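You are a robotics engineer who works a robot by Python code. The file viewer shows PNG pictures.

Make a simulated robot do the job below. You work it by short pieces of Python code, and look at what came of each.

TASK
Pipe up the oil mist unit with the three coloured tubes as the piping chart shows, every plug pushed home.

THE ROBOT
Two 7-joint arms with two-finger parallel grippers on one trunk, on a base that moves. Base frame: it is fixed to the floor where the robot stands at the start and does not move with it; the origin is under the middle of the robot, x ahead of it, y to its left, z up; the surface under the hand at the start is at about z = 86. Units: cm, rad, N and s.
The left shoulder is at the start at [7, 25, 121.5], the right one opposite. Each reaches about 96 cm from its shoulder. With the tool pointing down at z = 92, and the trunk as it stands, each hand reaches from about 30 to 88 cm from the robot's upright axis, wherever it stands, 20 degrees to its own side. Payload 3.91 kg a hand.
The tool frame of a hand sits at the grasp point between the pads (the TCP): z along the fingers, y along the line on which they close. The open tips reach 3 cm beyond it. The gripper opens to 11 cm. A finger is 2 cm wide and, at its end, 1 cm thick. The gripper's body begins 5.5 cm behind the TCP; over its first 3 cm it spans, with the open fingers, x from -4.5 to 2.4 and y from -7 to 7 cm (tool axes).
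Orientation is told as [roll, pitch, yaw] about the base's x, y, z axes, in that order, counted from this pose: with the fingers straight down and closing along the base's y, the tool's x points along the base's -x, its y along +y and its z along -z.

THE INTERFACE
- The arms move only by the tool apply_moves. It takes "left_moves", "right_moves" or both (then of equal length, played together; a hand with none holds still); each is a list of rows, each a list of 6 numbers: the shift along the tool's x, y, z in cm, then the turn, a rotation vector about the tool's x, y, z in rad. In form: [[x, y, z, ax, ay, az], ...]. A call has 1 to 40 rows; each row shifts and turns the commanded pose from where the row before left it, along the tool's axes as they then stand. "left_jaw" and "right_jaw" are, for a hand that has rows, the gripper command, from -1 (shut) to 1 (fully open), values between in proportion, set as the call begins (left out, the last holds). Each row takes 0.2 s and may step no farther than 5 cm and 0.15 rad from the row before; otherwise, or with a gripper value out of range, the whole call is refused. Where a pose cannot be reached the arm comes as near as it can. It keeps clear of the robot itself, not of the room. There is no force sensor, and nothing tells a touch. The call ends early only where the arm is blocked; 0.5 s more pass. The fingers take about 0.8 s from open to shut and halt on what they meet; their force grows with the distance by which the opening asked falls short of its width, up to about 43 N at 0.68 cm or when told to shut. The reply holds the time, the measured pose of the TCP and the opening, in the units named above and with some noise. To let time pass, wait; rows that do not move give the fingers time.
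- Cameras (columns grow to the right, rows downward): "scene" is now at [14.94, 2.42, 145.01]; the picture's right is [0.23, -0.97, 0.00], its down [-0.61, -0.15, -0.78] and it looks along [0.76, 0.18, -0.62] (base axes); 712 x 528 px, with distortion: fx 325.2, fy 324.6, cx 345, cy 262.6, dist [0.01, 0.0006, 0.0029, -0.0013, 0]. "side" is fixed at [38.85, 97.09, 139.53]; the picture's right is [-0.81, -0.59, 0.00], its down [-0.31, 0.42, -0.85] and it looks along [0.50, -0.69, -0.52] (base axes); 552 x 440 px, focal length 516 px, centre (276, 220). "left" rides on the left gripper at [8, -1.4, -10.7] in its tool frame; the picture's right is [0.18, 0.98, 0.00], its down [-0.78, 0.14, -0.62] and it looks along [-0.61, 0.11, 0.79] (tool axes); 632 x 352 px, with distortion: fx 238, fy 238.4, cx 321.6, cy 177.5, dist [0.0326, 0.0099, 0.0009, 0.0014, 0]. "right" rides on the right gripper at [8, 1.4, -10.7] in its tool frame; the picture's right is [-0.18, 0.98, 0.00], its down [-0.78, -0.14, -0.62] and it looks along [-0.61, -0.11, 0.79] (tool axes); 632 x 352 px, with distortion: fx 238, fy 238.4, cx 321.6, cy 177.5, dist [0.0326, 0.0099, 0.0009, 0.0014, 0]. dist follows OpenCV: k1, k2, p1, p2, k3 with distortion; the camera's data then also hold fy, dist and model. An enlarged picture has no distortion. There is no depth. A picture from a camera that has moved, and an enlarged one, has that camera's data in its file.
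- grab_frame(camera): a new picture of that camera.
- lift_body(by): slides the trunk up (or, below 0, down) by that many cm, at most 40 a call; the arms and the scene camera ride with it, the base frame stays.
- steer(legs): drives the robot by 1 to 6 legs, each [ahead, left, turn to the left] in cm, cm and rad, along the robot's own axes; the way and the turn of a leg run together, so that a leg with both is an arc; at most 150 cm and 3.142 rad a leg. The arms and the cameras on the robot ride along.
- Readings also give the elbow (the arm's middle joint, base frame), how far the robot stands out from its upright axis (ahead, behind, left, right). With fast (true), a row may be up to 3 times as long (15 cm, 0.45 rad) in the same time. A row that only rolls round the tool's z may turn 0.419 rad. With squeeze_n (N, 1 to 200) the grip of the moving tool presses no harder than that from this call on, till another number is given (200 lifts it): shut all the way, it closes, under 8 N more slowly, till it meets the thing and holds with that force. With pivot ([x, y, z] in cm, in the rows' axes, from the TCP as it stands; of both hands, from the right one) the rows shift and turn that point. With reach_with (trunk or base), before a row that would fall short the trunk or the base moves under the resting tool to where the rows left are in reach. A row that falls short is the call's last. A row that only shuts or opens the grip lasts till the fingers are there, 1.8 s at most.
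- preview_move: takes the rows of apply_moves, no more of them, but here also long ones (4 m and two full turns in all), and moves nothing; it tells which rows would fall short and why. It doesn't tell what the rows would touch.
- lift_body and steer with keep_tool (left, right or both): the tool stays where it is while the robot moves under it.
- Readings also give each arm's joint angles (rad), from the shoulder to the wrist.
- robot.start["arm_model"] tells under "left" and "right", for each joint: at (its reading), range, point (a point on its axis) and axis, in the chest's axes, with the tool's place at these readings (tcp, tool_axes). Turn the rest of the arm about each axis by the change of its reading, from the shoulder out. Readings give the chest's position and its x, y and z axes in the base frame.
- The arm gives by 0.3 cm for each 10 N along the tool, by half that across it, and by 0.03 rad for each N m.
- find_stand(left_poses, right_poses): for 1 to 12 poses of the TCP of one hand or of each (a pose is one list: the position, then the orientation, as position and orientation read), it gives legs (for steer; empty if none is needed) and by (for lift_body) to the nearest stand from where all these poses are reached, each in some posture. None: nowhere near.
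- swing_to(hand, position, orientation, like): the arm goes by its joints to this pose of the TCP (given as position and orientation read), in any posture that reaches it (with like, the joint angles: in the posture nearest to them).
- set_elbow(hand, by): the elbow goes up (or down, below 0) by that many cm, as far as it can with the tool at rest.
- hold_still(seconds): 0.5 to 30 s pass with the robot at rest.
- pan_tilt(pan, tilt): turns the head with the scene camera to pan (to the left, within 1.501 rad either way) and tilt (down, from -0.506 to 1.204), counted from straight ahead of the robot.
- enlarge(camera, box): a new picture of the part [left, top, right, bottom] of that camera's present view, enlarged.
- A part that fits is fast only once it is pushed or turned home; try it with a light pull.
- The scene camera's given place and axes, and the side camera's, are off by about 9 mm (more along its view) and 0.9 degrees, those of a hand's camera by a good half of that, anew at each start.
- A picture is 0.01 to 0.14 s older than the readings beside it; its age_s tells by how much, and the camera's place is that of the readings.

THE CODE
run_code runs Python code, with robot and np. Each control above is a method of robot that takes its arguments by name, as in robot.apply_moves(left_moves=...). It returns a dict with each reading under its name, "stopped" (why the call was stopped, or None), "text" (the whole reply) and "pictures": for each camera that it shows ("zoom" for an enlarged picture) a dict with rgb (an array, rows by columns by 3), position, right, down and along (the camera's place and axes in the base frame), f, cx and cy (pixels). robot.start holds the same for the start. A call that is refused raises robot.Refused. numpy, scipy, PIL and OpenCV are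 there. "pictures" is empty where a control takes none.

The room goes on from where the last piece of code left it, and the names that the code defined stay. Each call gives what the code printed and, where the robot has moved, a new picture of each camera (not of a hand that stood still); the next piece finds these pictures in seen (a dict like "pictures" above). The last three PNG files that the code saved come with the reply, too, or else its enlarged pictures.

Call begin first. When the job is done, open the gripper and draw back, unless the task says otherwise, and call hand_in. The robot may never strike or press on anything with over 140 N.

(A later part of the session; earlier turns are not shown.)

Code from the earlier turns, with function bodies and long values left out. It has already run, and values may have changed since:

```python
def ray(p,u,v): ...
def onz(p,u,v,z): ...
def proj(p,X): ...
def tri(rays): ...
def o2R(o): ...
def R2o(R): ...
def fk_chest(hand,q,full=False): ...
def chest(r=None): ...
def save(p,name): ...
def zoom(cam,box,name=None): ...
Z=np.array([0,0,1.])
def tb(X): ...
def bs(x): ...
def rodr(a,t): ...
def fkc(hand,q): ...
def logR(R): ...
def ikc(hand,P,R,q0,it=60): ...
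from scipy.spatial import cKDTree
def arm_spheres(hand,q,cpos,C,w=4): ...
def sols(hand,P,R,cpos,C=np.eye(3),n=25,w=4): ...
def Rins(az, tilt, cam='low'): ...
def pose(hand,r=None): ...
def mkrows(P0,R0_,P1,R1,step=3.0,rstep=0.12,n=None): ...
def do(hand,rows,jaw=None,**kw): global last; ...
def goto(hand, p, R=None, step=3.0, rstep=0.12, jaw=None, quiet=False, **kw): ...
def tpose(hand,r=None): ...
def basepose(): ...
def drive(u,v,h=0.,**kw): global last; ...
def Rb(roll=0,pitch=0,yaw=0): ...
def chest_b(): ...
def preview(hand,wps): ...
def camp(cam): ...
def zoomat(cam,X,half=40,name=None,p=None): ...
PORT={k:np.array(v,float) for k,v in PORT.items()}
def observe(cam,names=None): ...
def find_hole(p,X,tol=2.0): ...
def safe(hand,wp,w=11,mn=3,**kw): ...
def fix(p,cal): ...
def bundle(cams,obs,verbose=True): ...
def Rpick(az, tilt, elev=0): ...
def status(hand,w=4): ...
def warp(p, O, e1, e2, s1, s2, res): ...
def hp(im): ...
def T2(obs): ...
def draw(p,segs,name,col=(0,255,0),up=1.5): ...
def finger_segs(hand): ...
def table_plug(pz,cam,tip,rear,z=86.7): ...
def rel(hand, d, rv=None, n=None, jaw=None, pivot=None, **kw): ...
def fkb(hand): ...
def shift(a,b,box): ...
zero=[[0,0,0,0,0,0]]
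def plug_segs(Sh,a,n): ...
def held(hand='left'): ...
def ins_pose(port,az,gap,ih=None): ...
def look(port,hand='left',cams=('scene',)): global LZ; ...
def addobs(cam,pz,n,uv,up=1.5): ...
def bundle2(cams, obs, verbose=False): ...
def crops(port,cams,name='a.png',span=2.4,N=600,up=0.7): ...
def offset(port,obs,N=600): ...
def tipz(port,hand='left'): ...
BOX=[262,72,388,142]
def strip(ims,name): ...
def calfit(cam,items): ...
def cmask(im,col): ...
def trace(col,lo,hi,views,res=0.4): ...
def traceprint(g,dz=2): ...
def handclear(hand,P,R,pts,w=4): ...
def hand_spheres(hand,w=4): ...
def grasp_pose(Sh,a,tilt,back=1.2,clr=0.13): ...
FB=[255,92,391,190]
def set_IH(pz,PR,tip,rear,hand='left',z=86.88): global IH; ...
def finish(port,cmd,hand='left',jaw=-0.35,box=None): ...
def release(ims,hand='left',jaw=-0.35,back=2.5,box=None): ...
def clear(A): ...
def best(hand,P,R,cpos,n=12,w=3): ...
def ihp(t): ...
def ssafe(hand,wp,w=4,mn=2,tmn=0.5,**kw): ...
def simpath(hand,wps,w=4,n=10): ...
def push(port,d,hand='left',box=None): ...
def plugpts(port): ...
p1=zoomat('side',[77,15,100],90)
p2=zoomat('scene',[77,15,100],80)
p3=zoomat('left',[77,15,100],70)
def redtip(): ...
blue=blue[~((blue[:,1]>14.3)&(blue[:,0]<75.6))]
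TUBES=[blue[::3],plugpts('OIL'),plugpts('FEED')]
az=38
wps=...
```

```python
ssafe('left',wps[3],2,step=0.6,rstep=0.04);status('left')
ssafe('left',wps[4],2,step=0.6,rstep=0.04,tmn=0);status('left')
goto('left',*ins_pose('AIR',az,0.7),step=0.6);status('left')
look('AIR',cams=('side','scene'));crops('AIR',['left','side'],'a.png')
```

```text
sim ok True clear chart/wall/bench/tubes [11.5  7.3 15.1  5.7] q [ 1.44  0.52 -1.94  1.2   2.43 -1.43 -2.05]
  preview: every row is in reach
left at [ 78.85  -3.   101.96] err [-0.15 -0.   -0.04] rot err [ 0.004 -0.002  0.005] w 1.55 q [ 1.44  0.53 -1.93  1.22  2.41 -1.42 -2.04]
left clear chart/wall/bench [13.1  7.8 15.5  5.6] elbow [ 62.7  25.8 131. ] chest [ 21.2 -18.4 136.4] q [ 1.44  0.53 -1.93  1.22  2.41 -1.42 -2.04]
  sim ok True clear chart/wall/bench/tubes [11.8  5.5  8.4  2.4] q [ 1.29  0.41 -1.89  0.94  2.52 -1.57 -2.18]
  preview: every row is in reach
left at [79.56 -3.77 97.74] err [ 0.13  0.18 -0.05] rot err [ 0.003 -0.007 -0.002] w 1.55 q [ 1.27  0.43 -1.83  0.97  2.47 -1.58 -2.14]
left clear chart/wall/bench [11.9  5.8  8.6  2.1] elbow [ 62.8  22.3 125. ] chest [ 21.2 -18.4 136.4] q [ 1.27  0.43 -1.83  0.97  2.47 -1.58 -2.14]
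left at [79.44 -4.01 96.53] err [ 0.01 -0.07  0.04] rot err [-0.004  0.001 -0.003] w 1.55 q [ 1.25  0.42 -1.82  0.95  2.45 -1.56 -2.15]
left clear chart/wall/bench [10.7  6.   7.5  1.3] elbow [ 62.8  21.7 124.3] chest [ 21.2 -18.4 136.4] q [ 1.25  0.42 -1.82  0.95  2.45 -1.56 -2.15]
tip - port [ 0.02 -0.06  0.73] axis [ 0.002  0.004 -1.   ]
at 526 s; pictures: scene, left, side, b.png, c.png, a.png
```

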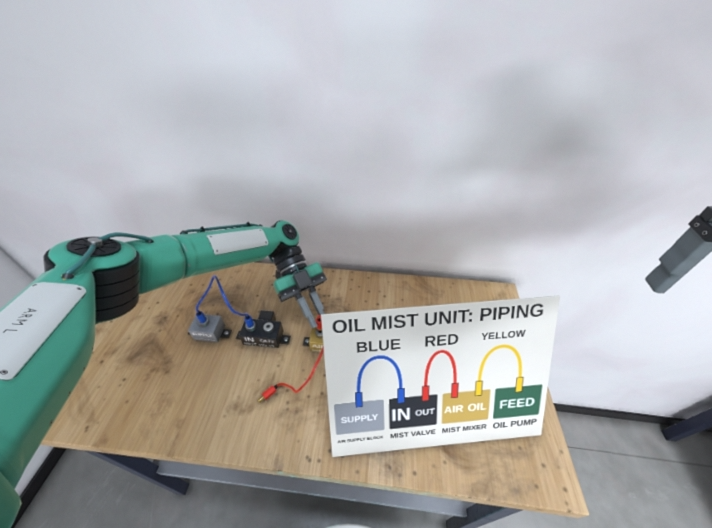

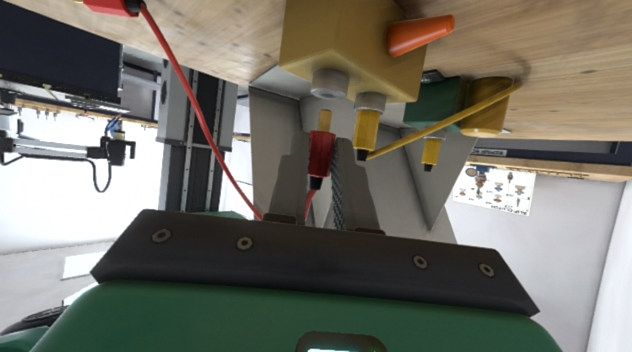

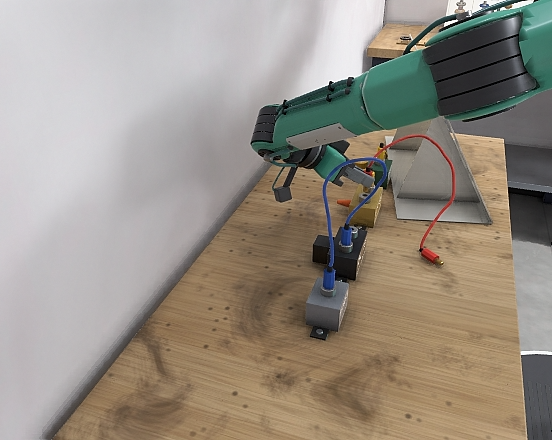

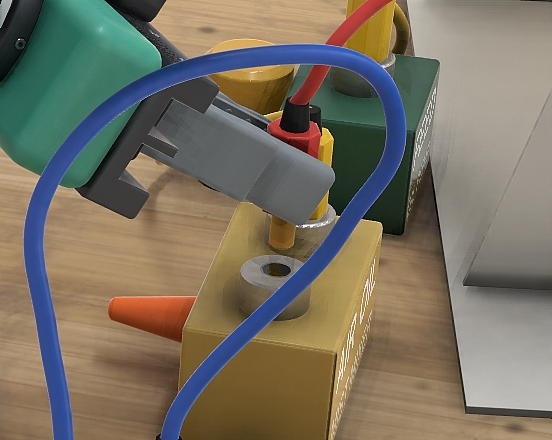

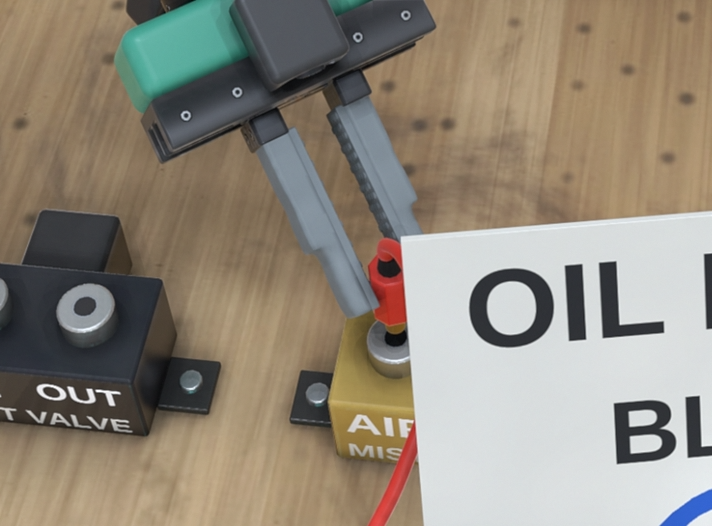

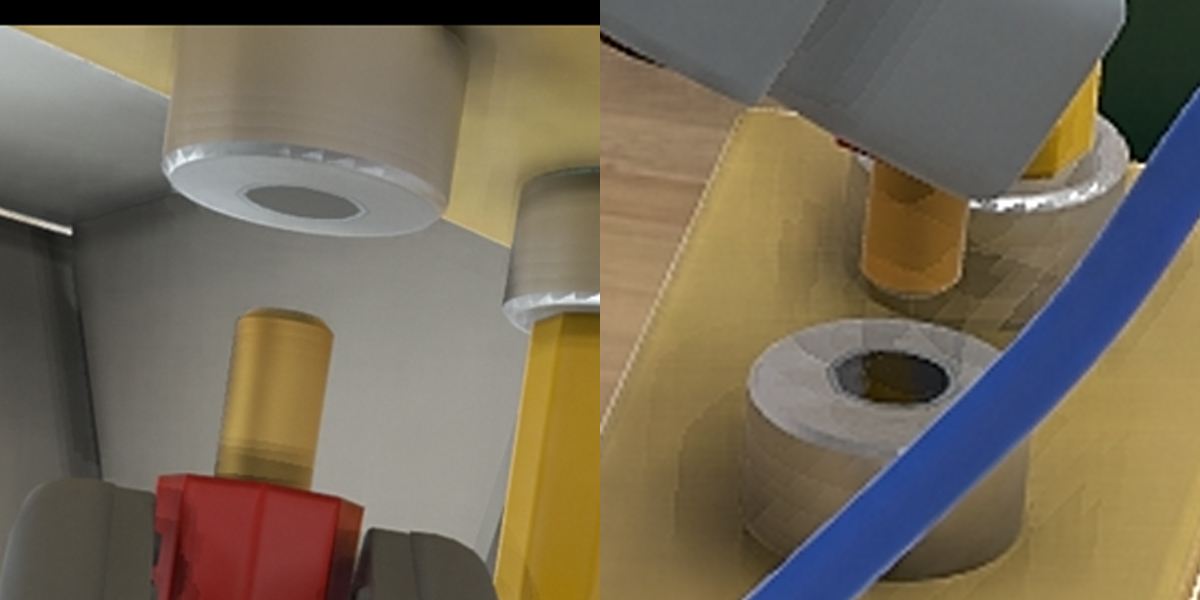

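```python
d=offset('AIR',{'left':((303,202),(286,317)),'side':((892,377),(911,276))})
last=robot.set_elbow(hand='left',by=3);status('left')
rel('left',[-d[0],-d[1],-(d[2]-0.3)],n=3);status('left')
look('AIR',cams=('side',));crops('AIR',['left','side'],'a.png')
```

```text
tip - hole [-0.07 -0.07  0.89] [0.0, 0.0]
left clear chart/wall/bench [11.   5.8  7.7  1.4] elbow [ 64.4  20.3 127.3] chest [ 21.3 -18.4 136.1] q [ 1.37  0.39 -2.08  0.96  2.67 -1.5  -2.24]
left clear chart/wall/bench [10.6  5.7  7.2  1.5] elbow [ 63.7  20.7 126.1] chest [ 21.3 -18.3 136.1] q [ 1.33  0.39 -2.02  0.94  2.61 -1.52 -2.22]
tip - port [0.11 0.03 0.2 ] axis [ 0.002  0.003 -1.   ]
at 528 s; pictures: scene, left, side, b.png, a.png
```

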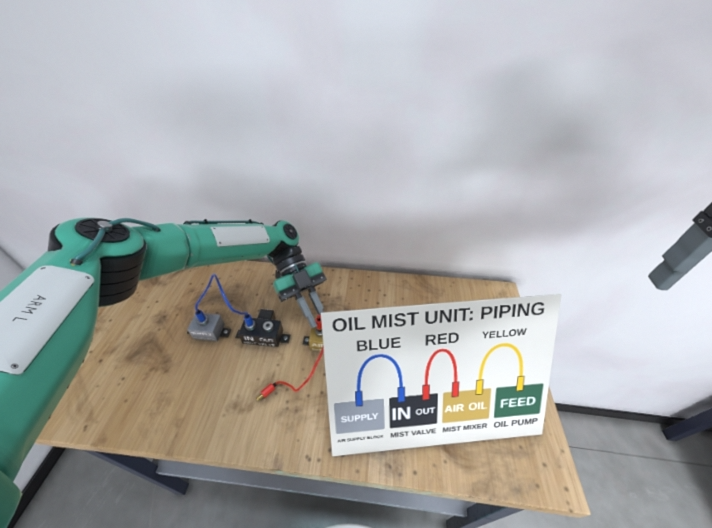

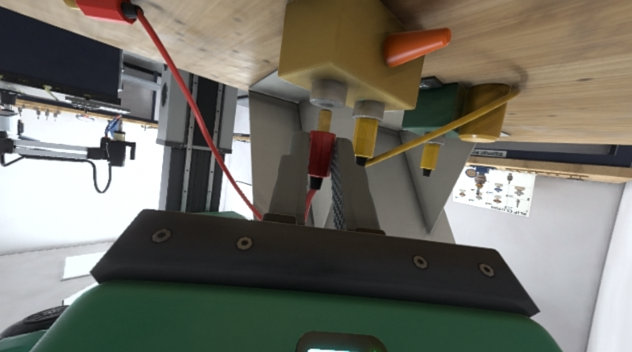

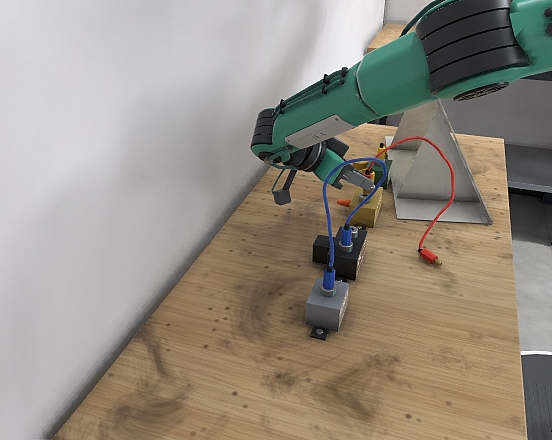

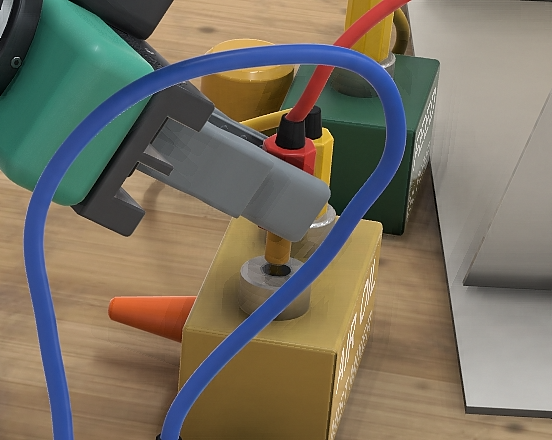

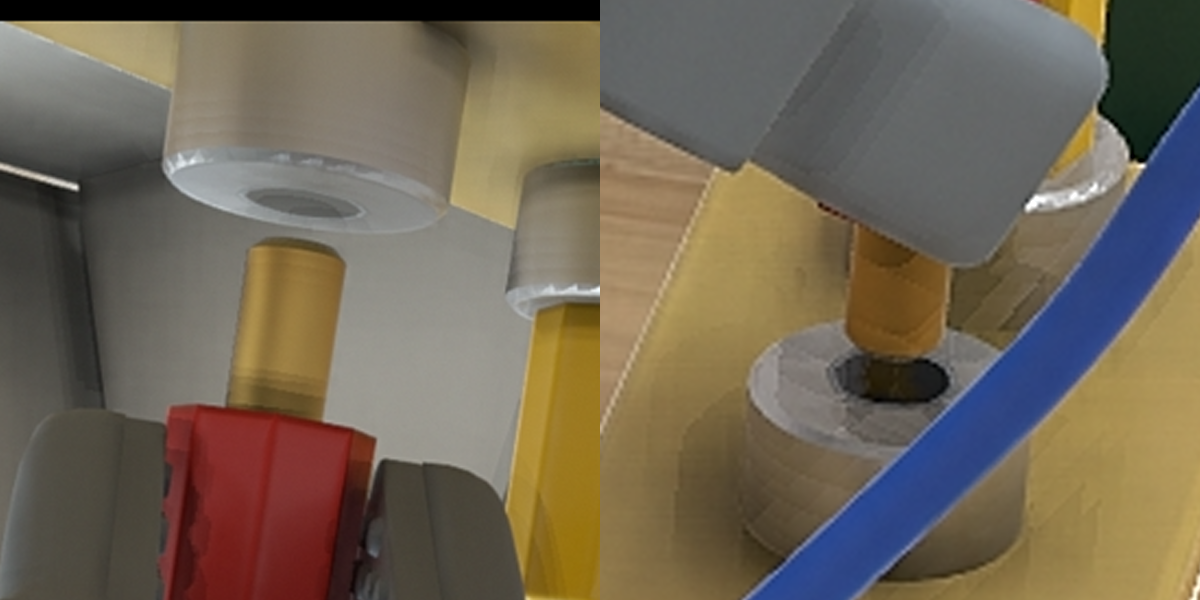

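```python
d=offset('AIR',{'left':((304,203),(298,248)),'side':((892,377),(895,338))})
push('AIR',d);zoomat('side',PORT['AIR']+Z*2,37,'b.png')
```

```text
tip - hole [ 0.01 -0.    0.36] [0.0, 0.0]
[ 0.11 -0.17 -0.71] 1.55
[ 0.04 -0.02 -1.01] 1.55
[ 0.05  0.   -1.14] 1.55
[ 0.02 -0.1  -1.63] 1.55
at 533 s; pictures: scene, left, side, a.png, b.png
```

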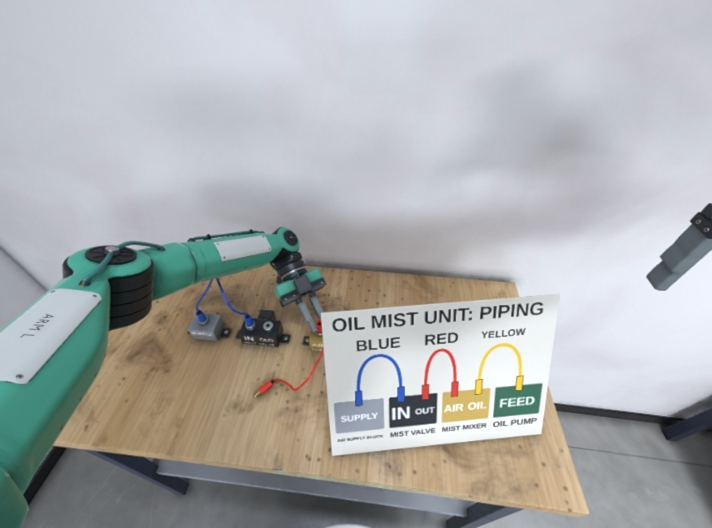

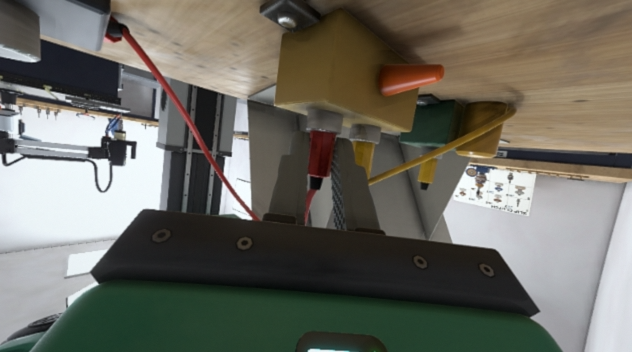

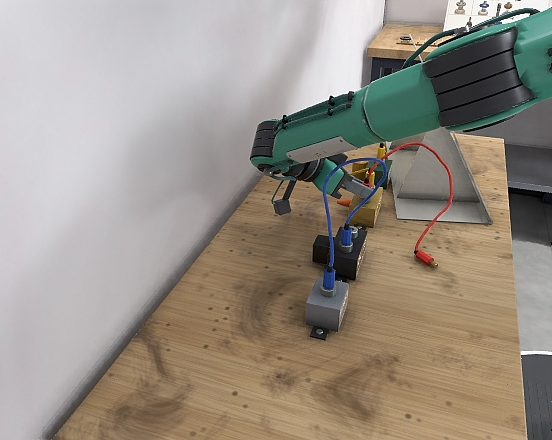

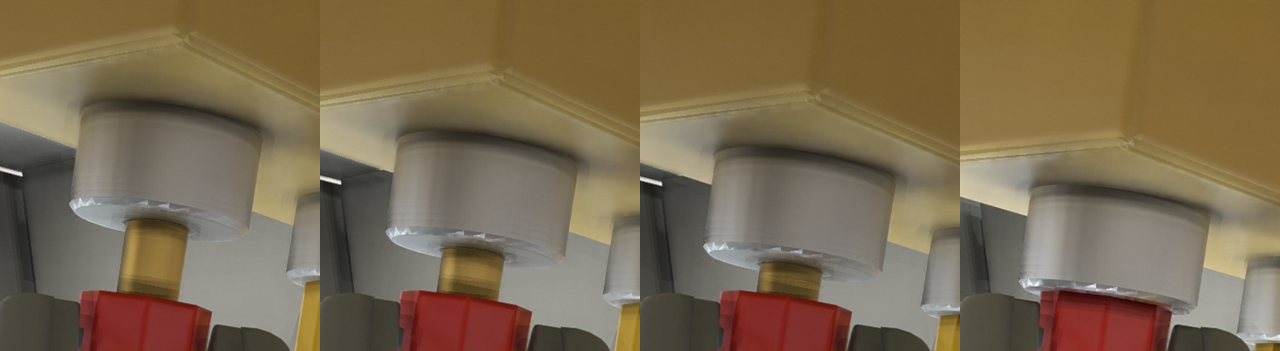

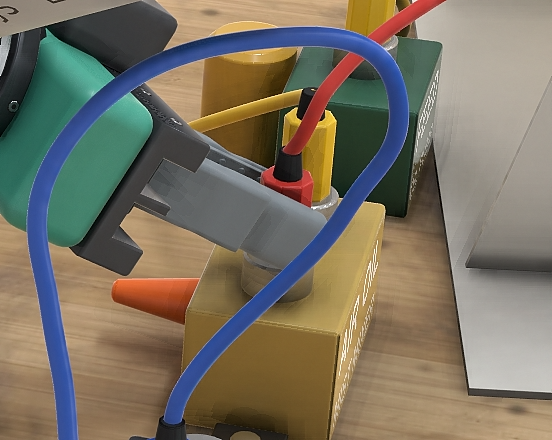

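```python
ims=finish('AIR',-1.9)
do('left',zero*4,jaw=-0.48);P,R=tpose('left');h=-R[:,2].copy();h[2]=0;h/=np.linalg.norm(h)
rel('left',h*1.8+Z*1.0,n=4);ims.append(zoom('left',BOX)['rgb']);strip(ims,'a.png')
rel('left',h*1+Z*6);status('left')
ssafe('left',(np.array([84,0,116]),Rins(60,25)),step=1.5)
p1=zoomat('side',[68,2,97],80,'b.png');p2=zoomat('scene',[68,2,95],70,'c.png')
```

```text
-2.2 [ 0.01 -0.09 -1.63] 1.55
-1.15 [ 0.02 -0.07 -1.62] 1.55
-1.45 [ 0.03 -0.08 -1.61] 1.55
left clear chart/wall/bench [15.7  3.7 12.1  4.7] elbow [ 63.   22.8 126.2] chest [ 21.2 -18.3 136. ] q [ 1.31  0.44 -1.78  0.94  2.45 -1.65 -2.12]
  sim ok True clear chart/wall/bench/tubes [14.1  3.7 14.1  6.2] q [ 1.73  0.66 -1.89  1.44  2.17 -1.29 -1.47]
  preview: every row is in reach
left at [ 83.99   0.24 115.88] err [-0.01  0.24 -0.12] rot err [ 0.001  0.007 -0.003] w 2.82 q [ 1.74  0.67 -1.91  1.47  2.17 -1.27 -1.46]
at 543 s; pictures: scene, left, side, a.png, b.png, c.png
```

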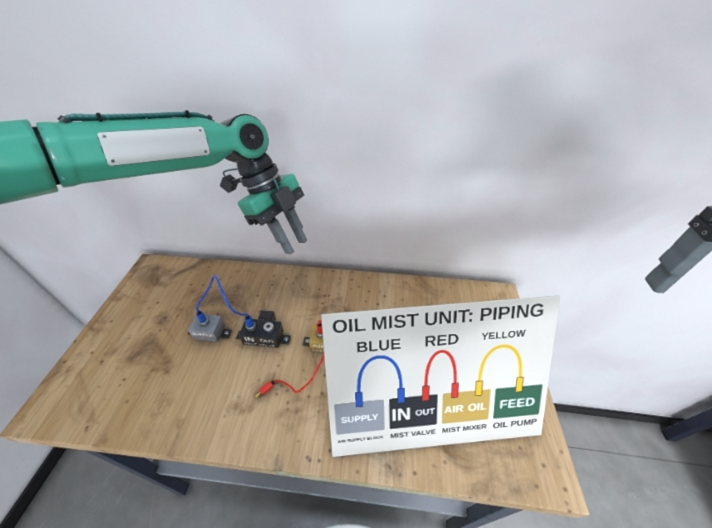

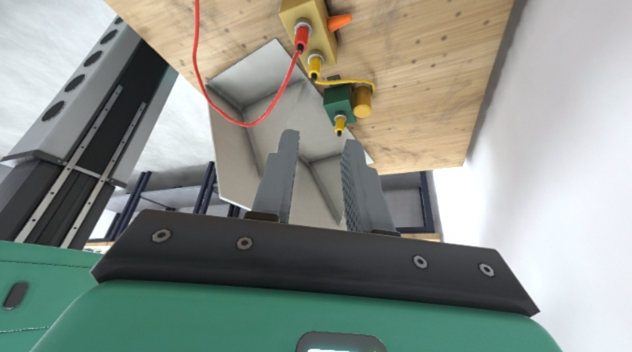

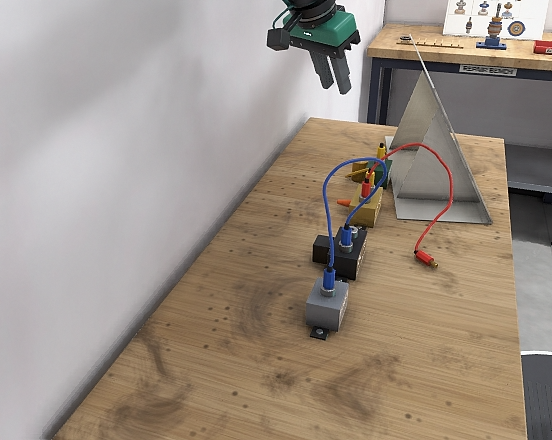

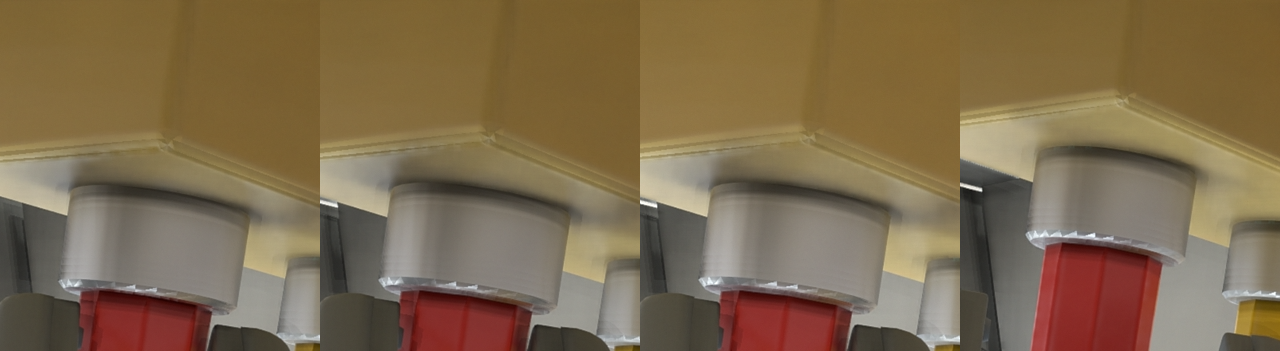

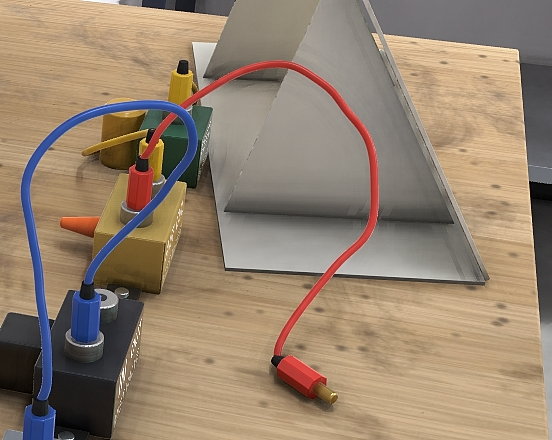

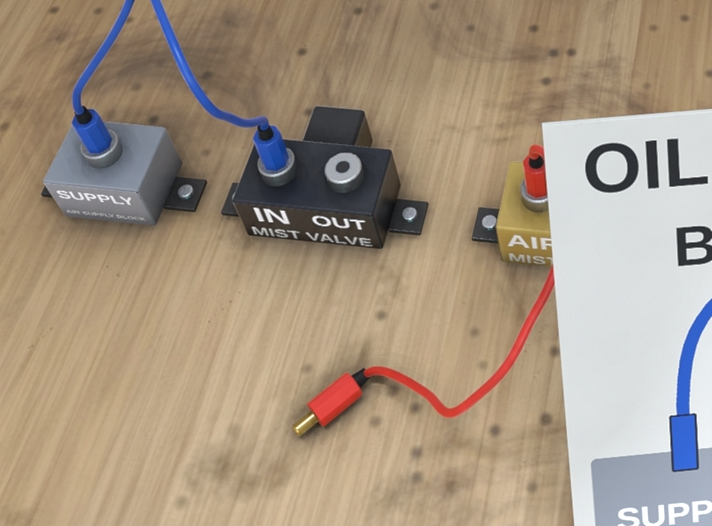

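```python
p3=camp('left')
red=trace('red',(55,-16,86),(82,12,110),[(p1,'side'),(p3,'left')],0.3);traceprint(red)
red2=trace('red',(55,-16,86),(72,12,100),[(p1,'side'),(p2,'scene')],0.3);traceprint(red2)
t=tb(onz(fix(p2,'scene'),297,432,86.88));r=tb(onz(fix(p2,'scene'),366,374,86.88));print(t,r,np.degrees(np.arctan2(*(t-r)[1::-1])))
ar=(t-r)/np.linalg.norm(t-r);Shr=t-ar*1.4
```

```text
88.0 [[65.6, 1.2, 89.7]]
90.0 [[77.5, -5.9, 91.6], [64.7, -0.1, 91.1]]
92.0 [[77.6, -5.2, 93.0], [63.0, -2.1, 93.0], [63.1, -16.0, 93.8]]
94.0 [[77.7, -4.7, 94.7], [62.4, -4.0, 95.1], [63.9, -15.3, 95.1]]
96.0 [[76.9, -5.4, 97.1], [63.9, -9.5, 97.2]]
98.0 [[65.1, -9.1, 99.1], [75.3, -6.5, 99.1]]
100.0 [[68.7, -8.2, 101.0]]
102.0 [[74.6, 4.6, 103.5], [69.0, -6.2, 102.9]]
104.0 [[71.4, 0.3, 104.7]]
86.0 [[65.8, -3.1, 86.9], [65.5, 3.8, 87.0]]
88.0 [[65.5, 0.3, 88.9]]
90.0 [[64.5, -0.6, 91.1]]
92.0 [[63.5, -1.0, 93.0]]
94.0 [[62.7, -1.6, 95.0]]
96.0 [[62.5, -0.1, 96.8], [62.9, -6.0, 97.1]]
98.0 [[64.3, -7.2, 99.1]]
[62.794  6.557 86.88 ] [66.616  3.49  86.88 ] 141.2528723968609
at 543 s; pictures: none, as the robot has not moved
```

```python
redp=np.array([(66.6,3.3,87),(65.5,0.3,89),(64.5,-0.6,91),(63,-2,93),(62.4,-4,95),(63,-6.5,97),(64.3,-7.5,99),(68.7,-8.2,101.5),(72,-7.5,101.5),(75.3,-6.5,99),(77,-5.4,97)])
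redp=np.array([p+(q-p)*t for p,q in zip(redp[:-1],redp[1:]) for t in np.linspace(0,1,5)])
TUBES=[blue[::3],plugpts('OIL'),plugpts('FEED'),plugpts('AIR'),redp[5:]];tubeT=cKDTree(np.vstack(TUBES))
G,RG=grasp_pose(Shr,ar,25)
wps=[(np.array([72,6,120]),Rpick(120,5)),(np.array([62,7,112]),Rpick(141,10)),(G+[-2,1.6,9],Rpick(141,20)),(G+Z*3.3,RG)]
simpath('left',wps+[(G,RG)],3.5)
for wp in wps:
    if not ssafe('left',wp,3.5,step=1.5,tmn=0.3,jaw=-0.38): break
status('left')
Pz=zoomat('left',Shr-ar,45,'a.png');zoomat('side',Shr+Z*4,50,'b.png')
```

```text
sim ok True clear chart/wall/bench/tubes [12.8 10.6 34.5 10.4] q [ 2.15  0.76 -2.25  1.99  1.87 -1.28 -0.02]
  sim ok True clear chart/wall/bench/tubes [12.5 24.2 30.5  7.8] q [ 2.1   0.79 -2.39  2.23  1.73 -1.17  0.53]
  sim ok True clear chart/wall/bench/tubes [ 5.4 27.3 16.   2.9] q [ 1.77  0.56 -2.44  1.96  1.68 -1.09  0.54]
  sim ok True clear chart/wall/bench/tubes [ 2.8 24.2  9.8  1.6] q [ 1.63  0.44 -2.43  1.75  1.74 -1.12  0.48]
  sim ok True clear chart/wall/bench/tubes [ 2.9 24.1  6.5  1.1] q [ 1.56  0.42 -2.44  1.69  1.72 -1.08  0.47]
  sim ok True clear chart/wall/bench/tubes [12.8 10.6 34.5 10.4] q [ 2.15  0.76 -2.25  1.99  1.87 -1.28 -0.02]
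  preview: every row is in reach
left at [ 71.96   5.86 119.98] err [-0.04 -0.14 -0.02] rot err [-0.001  0.005 -0.002] w 3.44 q [ 2.12  0.78 -2.18  2.    1.84 -1.32  0.01]
  sim ok True clear chart/wall/bench/tubes [12.4 24.3 30.5  7.8] q [ 2.05  0.83 -2.33  2.23  1.7  -1.22  0.54]
  preview: every row is in reach
left at [ 61.83   7.07 111.94] err [-0.17  0.07 -0.06] rot err [-0.004 -0.004  0.002] w 3.44 q [ 1.95  0.89 -2.18  2.24  1.66 -1.33  0.56]
  sim ok True clear chart/wall/bench/tubes [ 5.4 27.3 16.   2.9] q [ 1.66  0.66 -2.27  1.96  1.59 -1.24  0.55]
  preview: every row is in reach
left at [63.82  5.56 98.48] err [ 0.05 -0.21  0.16] rot err [ 0.003  0.001 -0.001] w 3.44 q [ 1.63  0.7  -2.2   1.98  1.57 -1.3   0.56]
  sim ok True clear chart/wall/bench/tubes [ 2.8 24.1  9.8  1.6] q [ 1.5   0.56 -2.21  1.76  1.61 -1.3   0.5 ]
  preview: every row is in reach
left at [65.79  4.23 92.61] err [ 0.01  0.07 -0.01] rot err [-0.004 -0.009  0.003] w 3.44 q [ 1.48  0.58 -2.16  1.77  1.58 -1.34  0.5 ]
left clear chart/wall/bench [ 2.6 24.3 10.1  1.8] elbow [ 61.5  27.2 131.7] chest [ 21.3 -18.4 136. ] q [ 1.48  0.58 -2.16  1.77  1.58 -1.34  0.5 ]
at 552 s; pictures: scene, left, side, a.png, b.png
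```

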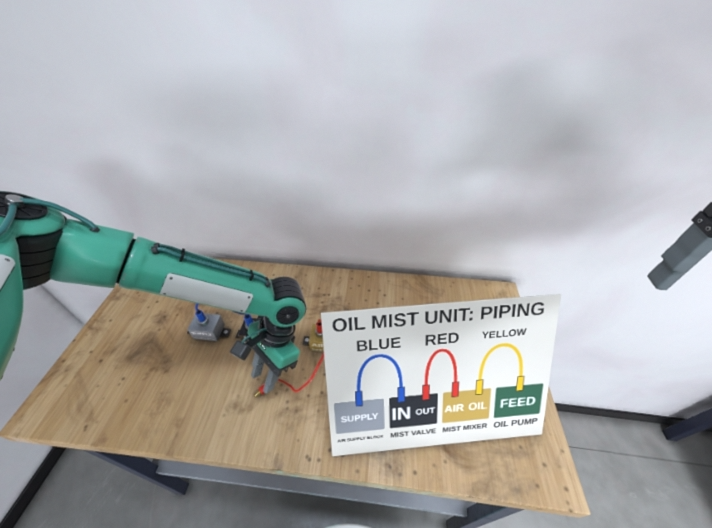

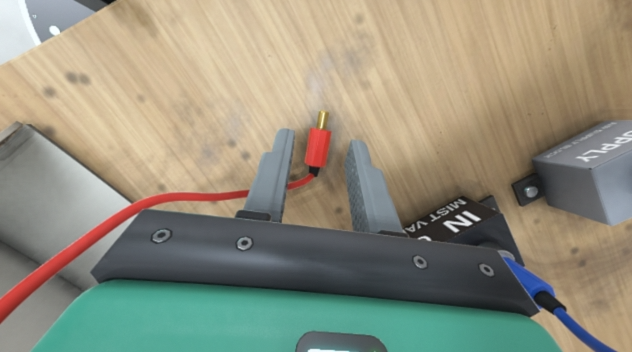

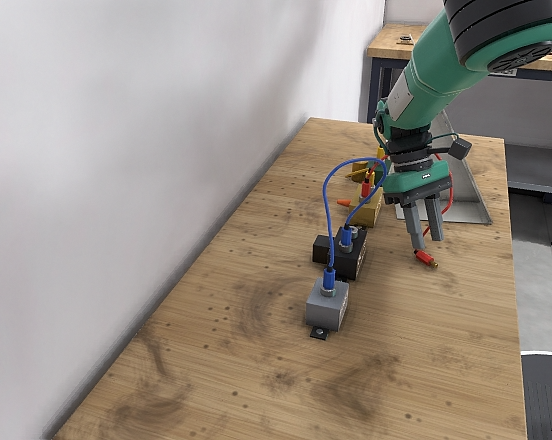

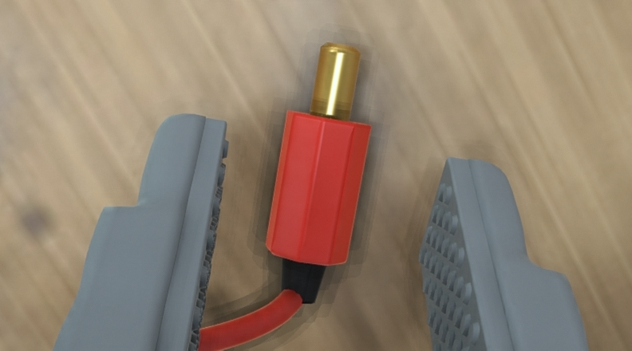

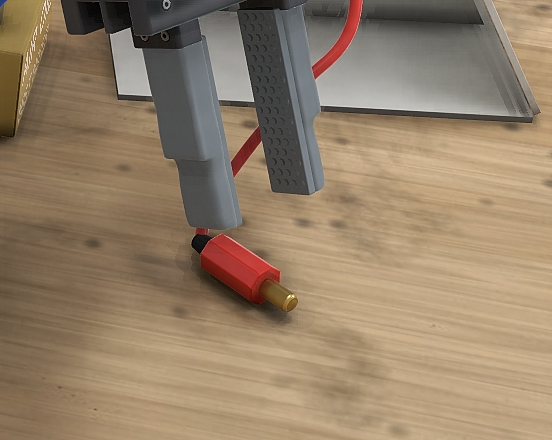

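```python
Sh,a=table_plug(Pz,'left',(341,45),(297,302),86.88)
G,RG=grasp_pose(Sh,a,25,back=1.25,clr=0.08)
goto('left',G,RG,step=0.7);status('left')
zoom('left',FB,'a.png');zoomat('side',Sh+Z*2,37,'b.png')
```

```text
length 5.12 shoulder [63.91  5.76 86.88] az 140.5
left at [65.91  4.21 89.31] err [0.09 0.02 0.04] rot err [ 0.001 -0.    -0.001] w 3.44 q [ 1.41  0.56 -2.17  1.71  1.54 -1.3   0.49]
left clear chart/wall/bench [ 3.6 24.4  6.7  1.1] elbow [ 61.8  26.9 129.1] chest [ 21.3 -18.4 136. ] q [ 1.41  0.56 -2.17  1.71  1.54 -1.3   0.49]
at 553 s; pictures: scene, left, side, a.png, b.png
```

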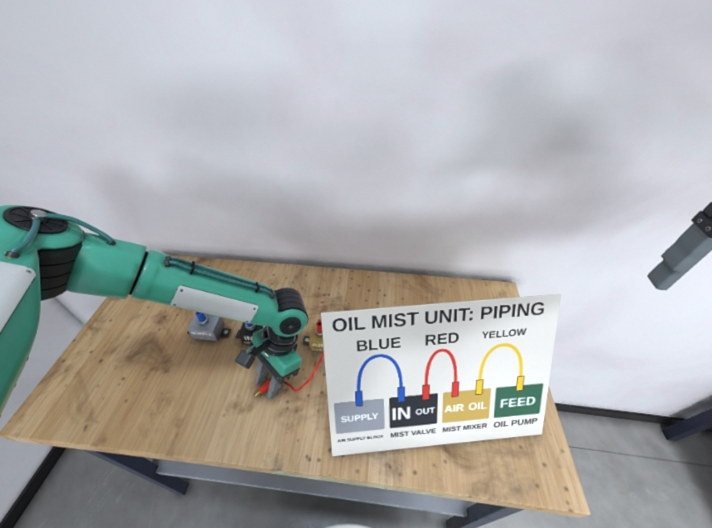

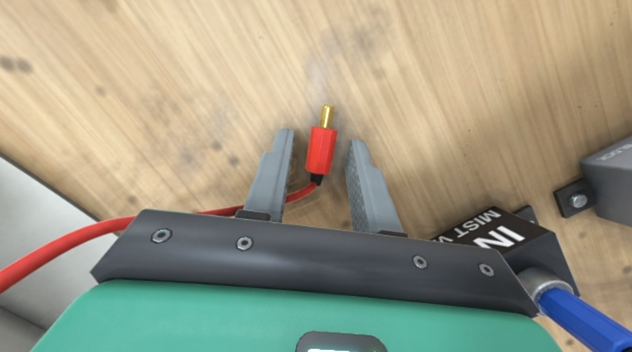

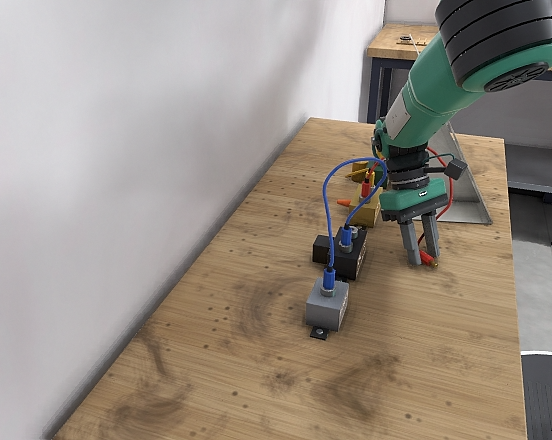

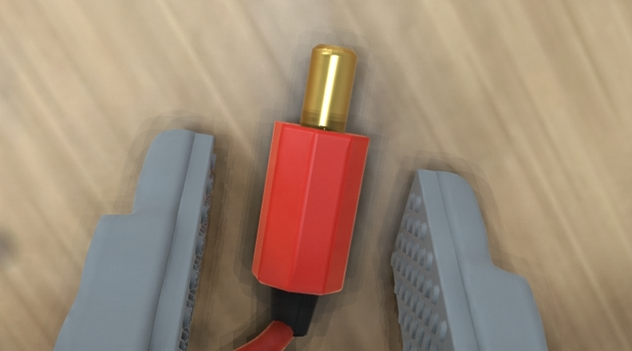

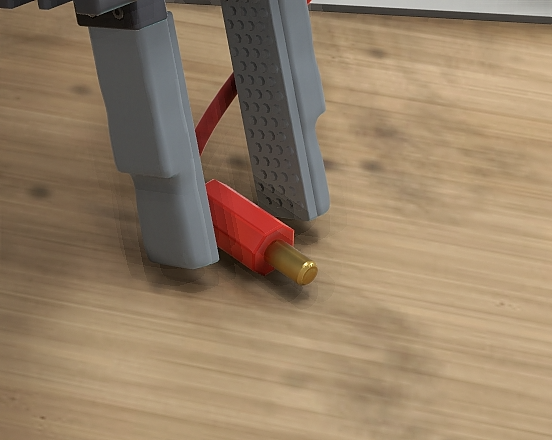

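```python
do('left',zero*2,jaw=-0.55);do('left',zero*4,jaw=-1);print(last['left_width'],tpose('left')[0].round(2))
B0=zoom('left',FB,'a.png');PB0=tpose('left')
TUBES=[blue[::3],plugpts('OIL'),plugpts('FEED'),plugpts('AIR')];tubeT=cKDTree(np.vstack(TUBES))
rel('left',[-1.5,1.5,4]);print(last['left_width'])
B1=zoom('left',FB,'b.png')
az=188
wps=[(np.array([61,9,99]),Rpick(160,25,-30)),(np.array([65,9,100.5]),Rpick(az-5,25,-70)),(np.array([71,7,99]),Rpick(az,25,-90))]
simpath('left',wps,2)
for wp in wps[:2]:
    if not ssafe('left',wp,2,step=0.8,rstep=0.05): break
zoomat('side',[68,2,99],70,'c.png')
```

```text
1.54 [65.86  4.23 89.36]
1.54
  sim ok True clear chart/wall/bench/tubes [ 4.7 26.8 11.2  1.7] q [ 1.57  1.06 -2.17  2.26  1.09 -1.07  0.97]
  sim ok True clear chart/wall/bench/tubes [12.3 35.  14.1  6.3] q [ 1.28  1.1  -2.08  2.38  0.05 -1.25  1.81]
  sim ok True clear chart/wall/bench/tubes [ 9.1 28.6  7.5  1.4] q [ 1.15  0.91 -2.04  2.19 -0.32 -1.45  2.01]
  sim ok True clear chart/wall/bench/tubes [ 4.7 26.8 11.2  1.7] q [ 1.57  1.06 -2.17  2.26  1.09 -1.07  0.97]
  preview: every row is in reach
left at [61.08  8.96 99.05] err [ 0.08 -0.04  0.05] rot err [-0.002 -0.002  0.002] w 1.54 q [ 1.58  1.05 -2.16  2.27  1.09 -1.08  0.98]
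  sim ok True clear chart/wall/bench/tubes [12.3 35.  14.1  6.3] q [ 1.28  1.1  -2.07  2.38  0.05 -1.25  1.81]
  preview: every row is in reach
left at [ 64.84   9.08 100.64] err [-0.16  0.08  0.14] rot err [-0.001  0.006 -0.001] w 1.54 q [ 1.28  1.11 -2.07  2.4   0.04 -1.26  1.8 ]
at 564 s; pictures: scene, left, side, a.png, b.png, c.png
```

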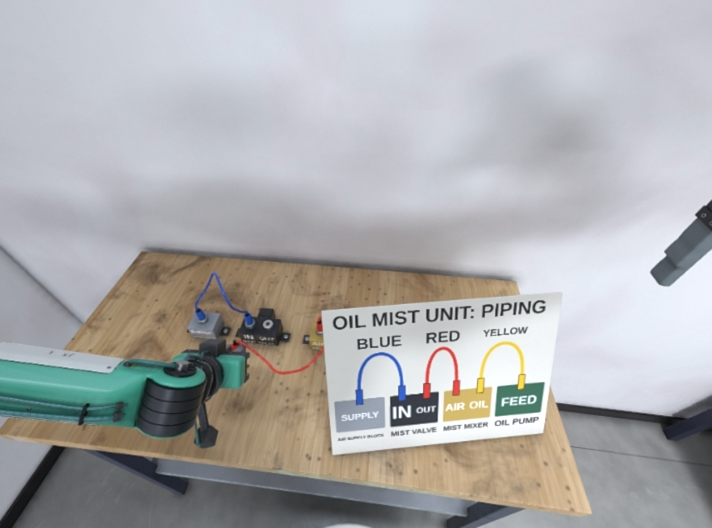

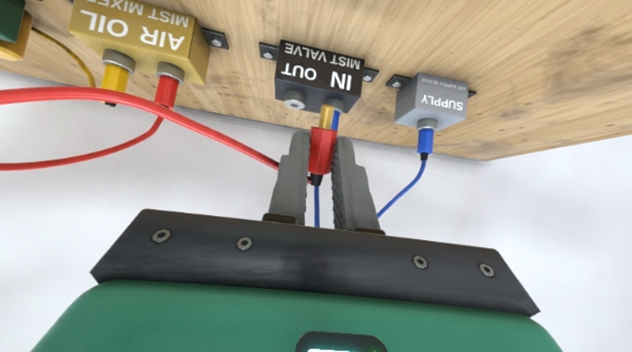

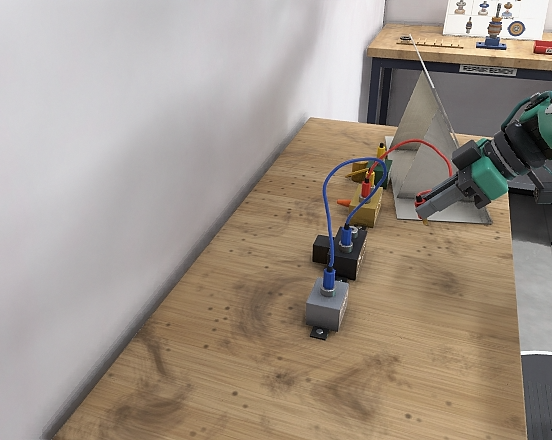

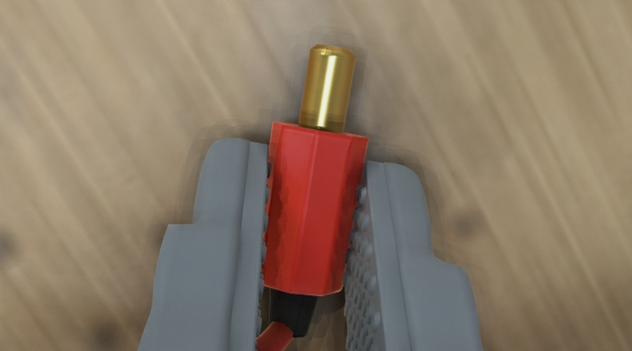

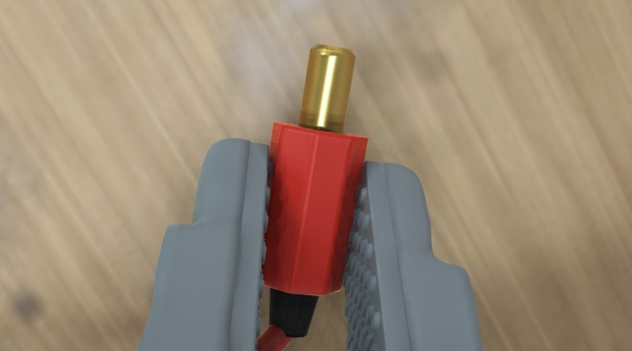

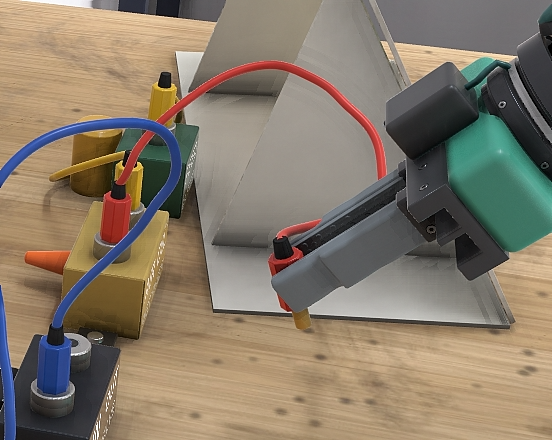

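```python
set_IH(B0,PB0,(333,46),(289,335))
ssafe('left',wps[2],2,step=0.8,rstep=0.05,tmn=0.3)
ssafe('left',ins_pose('OUT',az,1.5),2,step=0.6,tmn=0.0)
goto('left',*ins_pose('OUT',az,0.7),step=0.5);status('left',2)
look('OUT',cams=('side','scene'));crops('OUT',['left','side'],'a.png')
```

```text
len 5.18 tip [ 2.62 -0.12  3.92] axis [ 0.91  -0.014  0.414]
  sim ok True clear chart/wall/bench/tubes [ 9.1 28.6  7.5  1.4] q [ 1.15  0.92 -2.04  2.19 -0.31 -1.45  2.  ]
  preview: every row is in reach
left at [71.09  6.85 98.93] err [ 0.09 -0.15 -0.07] rot err [ 0.001 -0.009  0.003] w 1.54 q [ 1.13  0.91 -2.03  2.18 -0.32 -1.46  2.  ]
  sim ok True clear chart/wall/bench/tubes [ 9.  24.4  5.6  0.2] q [ 1.13  0.86 -2.01  2.05 -0.3  -1.37  2.02]
  preview: every row is in reach
left at [75.17  7.1  97.23] err [-0.01  0.15  0.02] rot err [ 0.003 -0.001 -0.001] w 1.54 q [ 1.14  0.86 -2.01  2.06 -0.3  -1.38  2.01]
left at [75.28  6.88 96.38] err [ 0.1  -0.07 -0.03] rot err [-0.002  0.006 -0.001] w 1.54 q [ 1.13  0.85 -2.03  2.04 -0.32 -1.39  2.04]
left clear chart/wall/bench [ 9.2 24.6  4.8  0.7] elbow [ 52.1  35.8 123.1] chest [ 21.2 -18.3 135.8] q [ 1.13  0.85 -2.03  2.04 -0.32 -1.39  2.04]
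tip - port [ 0.12 -0.07  0.68] axis [ 0.006  0.    -1.   ]
at 568 s; pictures: scene, left, side, b.png, c.png, a.png
```

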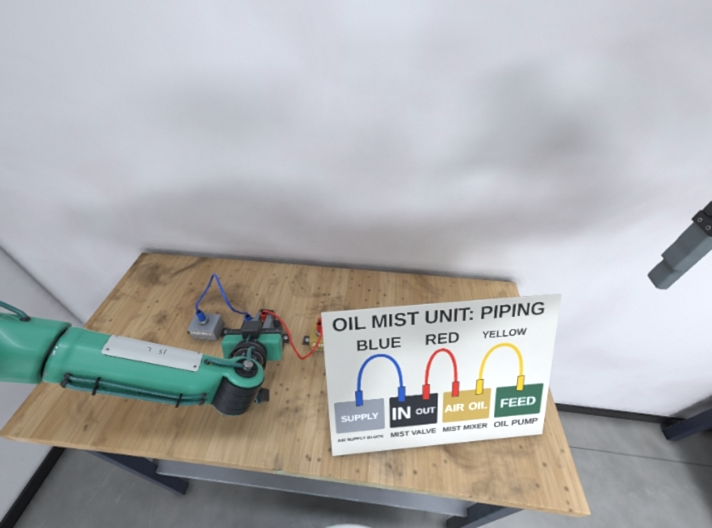

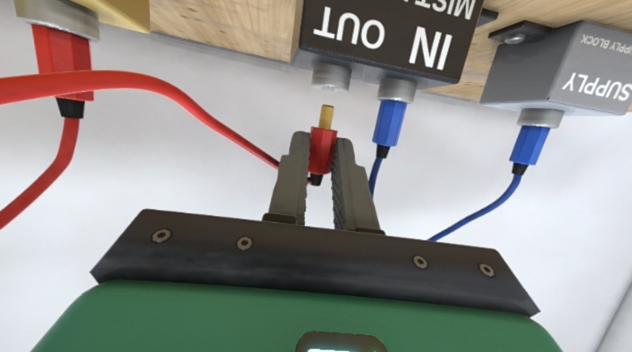

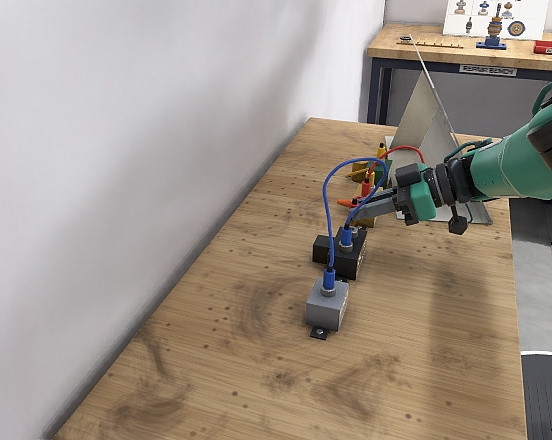

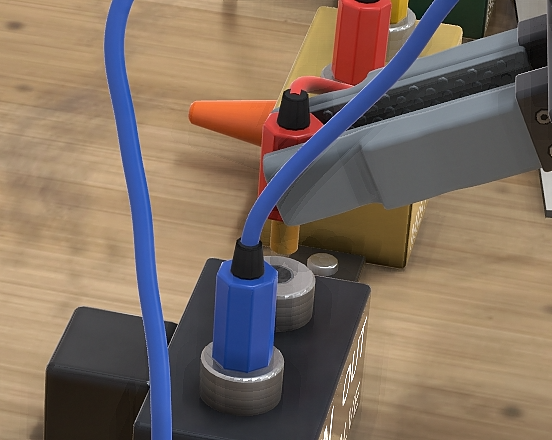

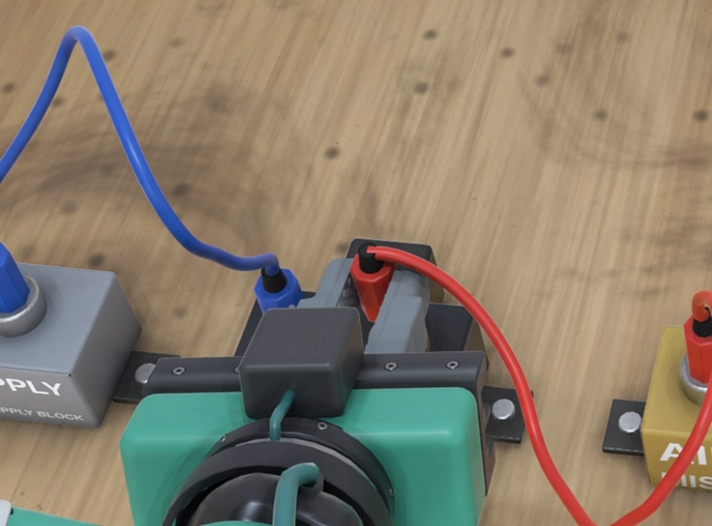

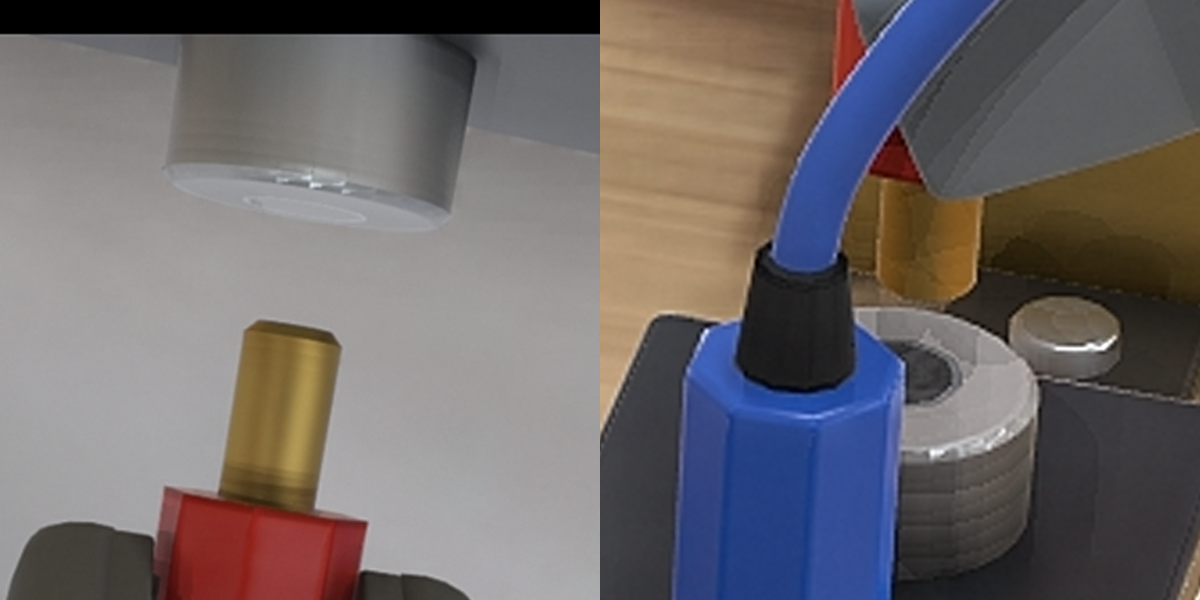

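```python
d=offset('OUT',{'left':((305,209),(292,326)),'side':((896,372),(927,282))}); print(d)
```

```text
tip - hole [-0.19  0.    0.9 ] [0.0, 0.0]
[-0.189  0.002  0.898]
at 568 s; pictures: none, as the robot has not moved
```

```python
rel('left',[-d[0],-d[1],-(d[2]-0.25)],n=3); look('OUT',cams=('side',)); crops('OUT',['left','side'],'a.png')
```

```text
tip - port [ 0.27 -0.04  0.08] axis [ 0.007 -0.    -1.   ]
at 569 s; pictures: scene, left, side, b.png, a.png
```

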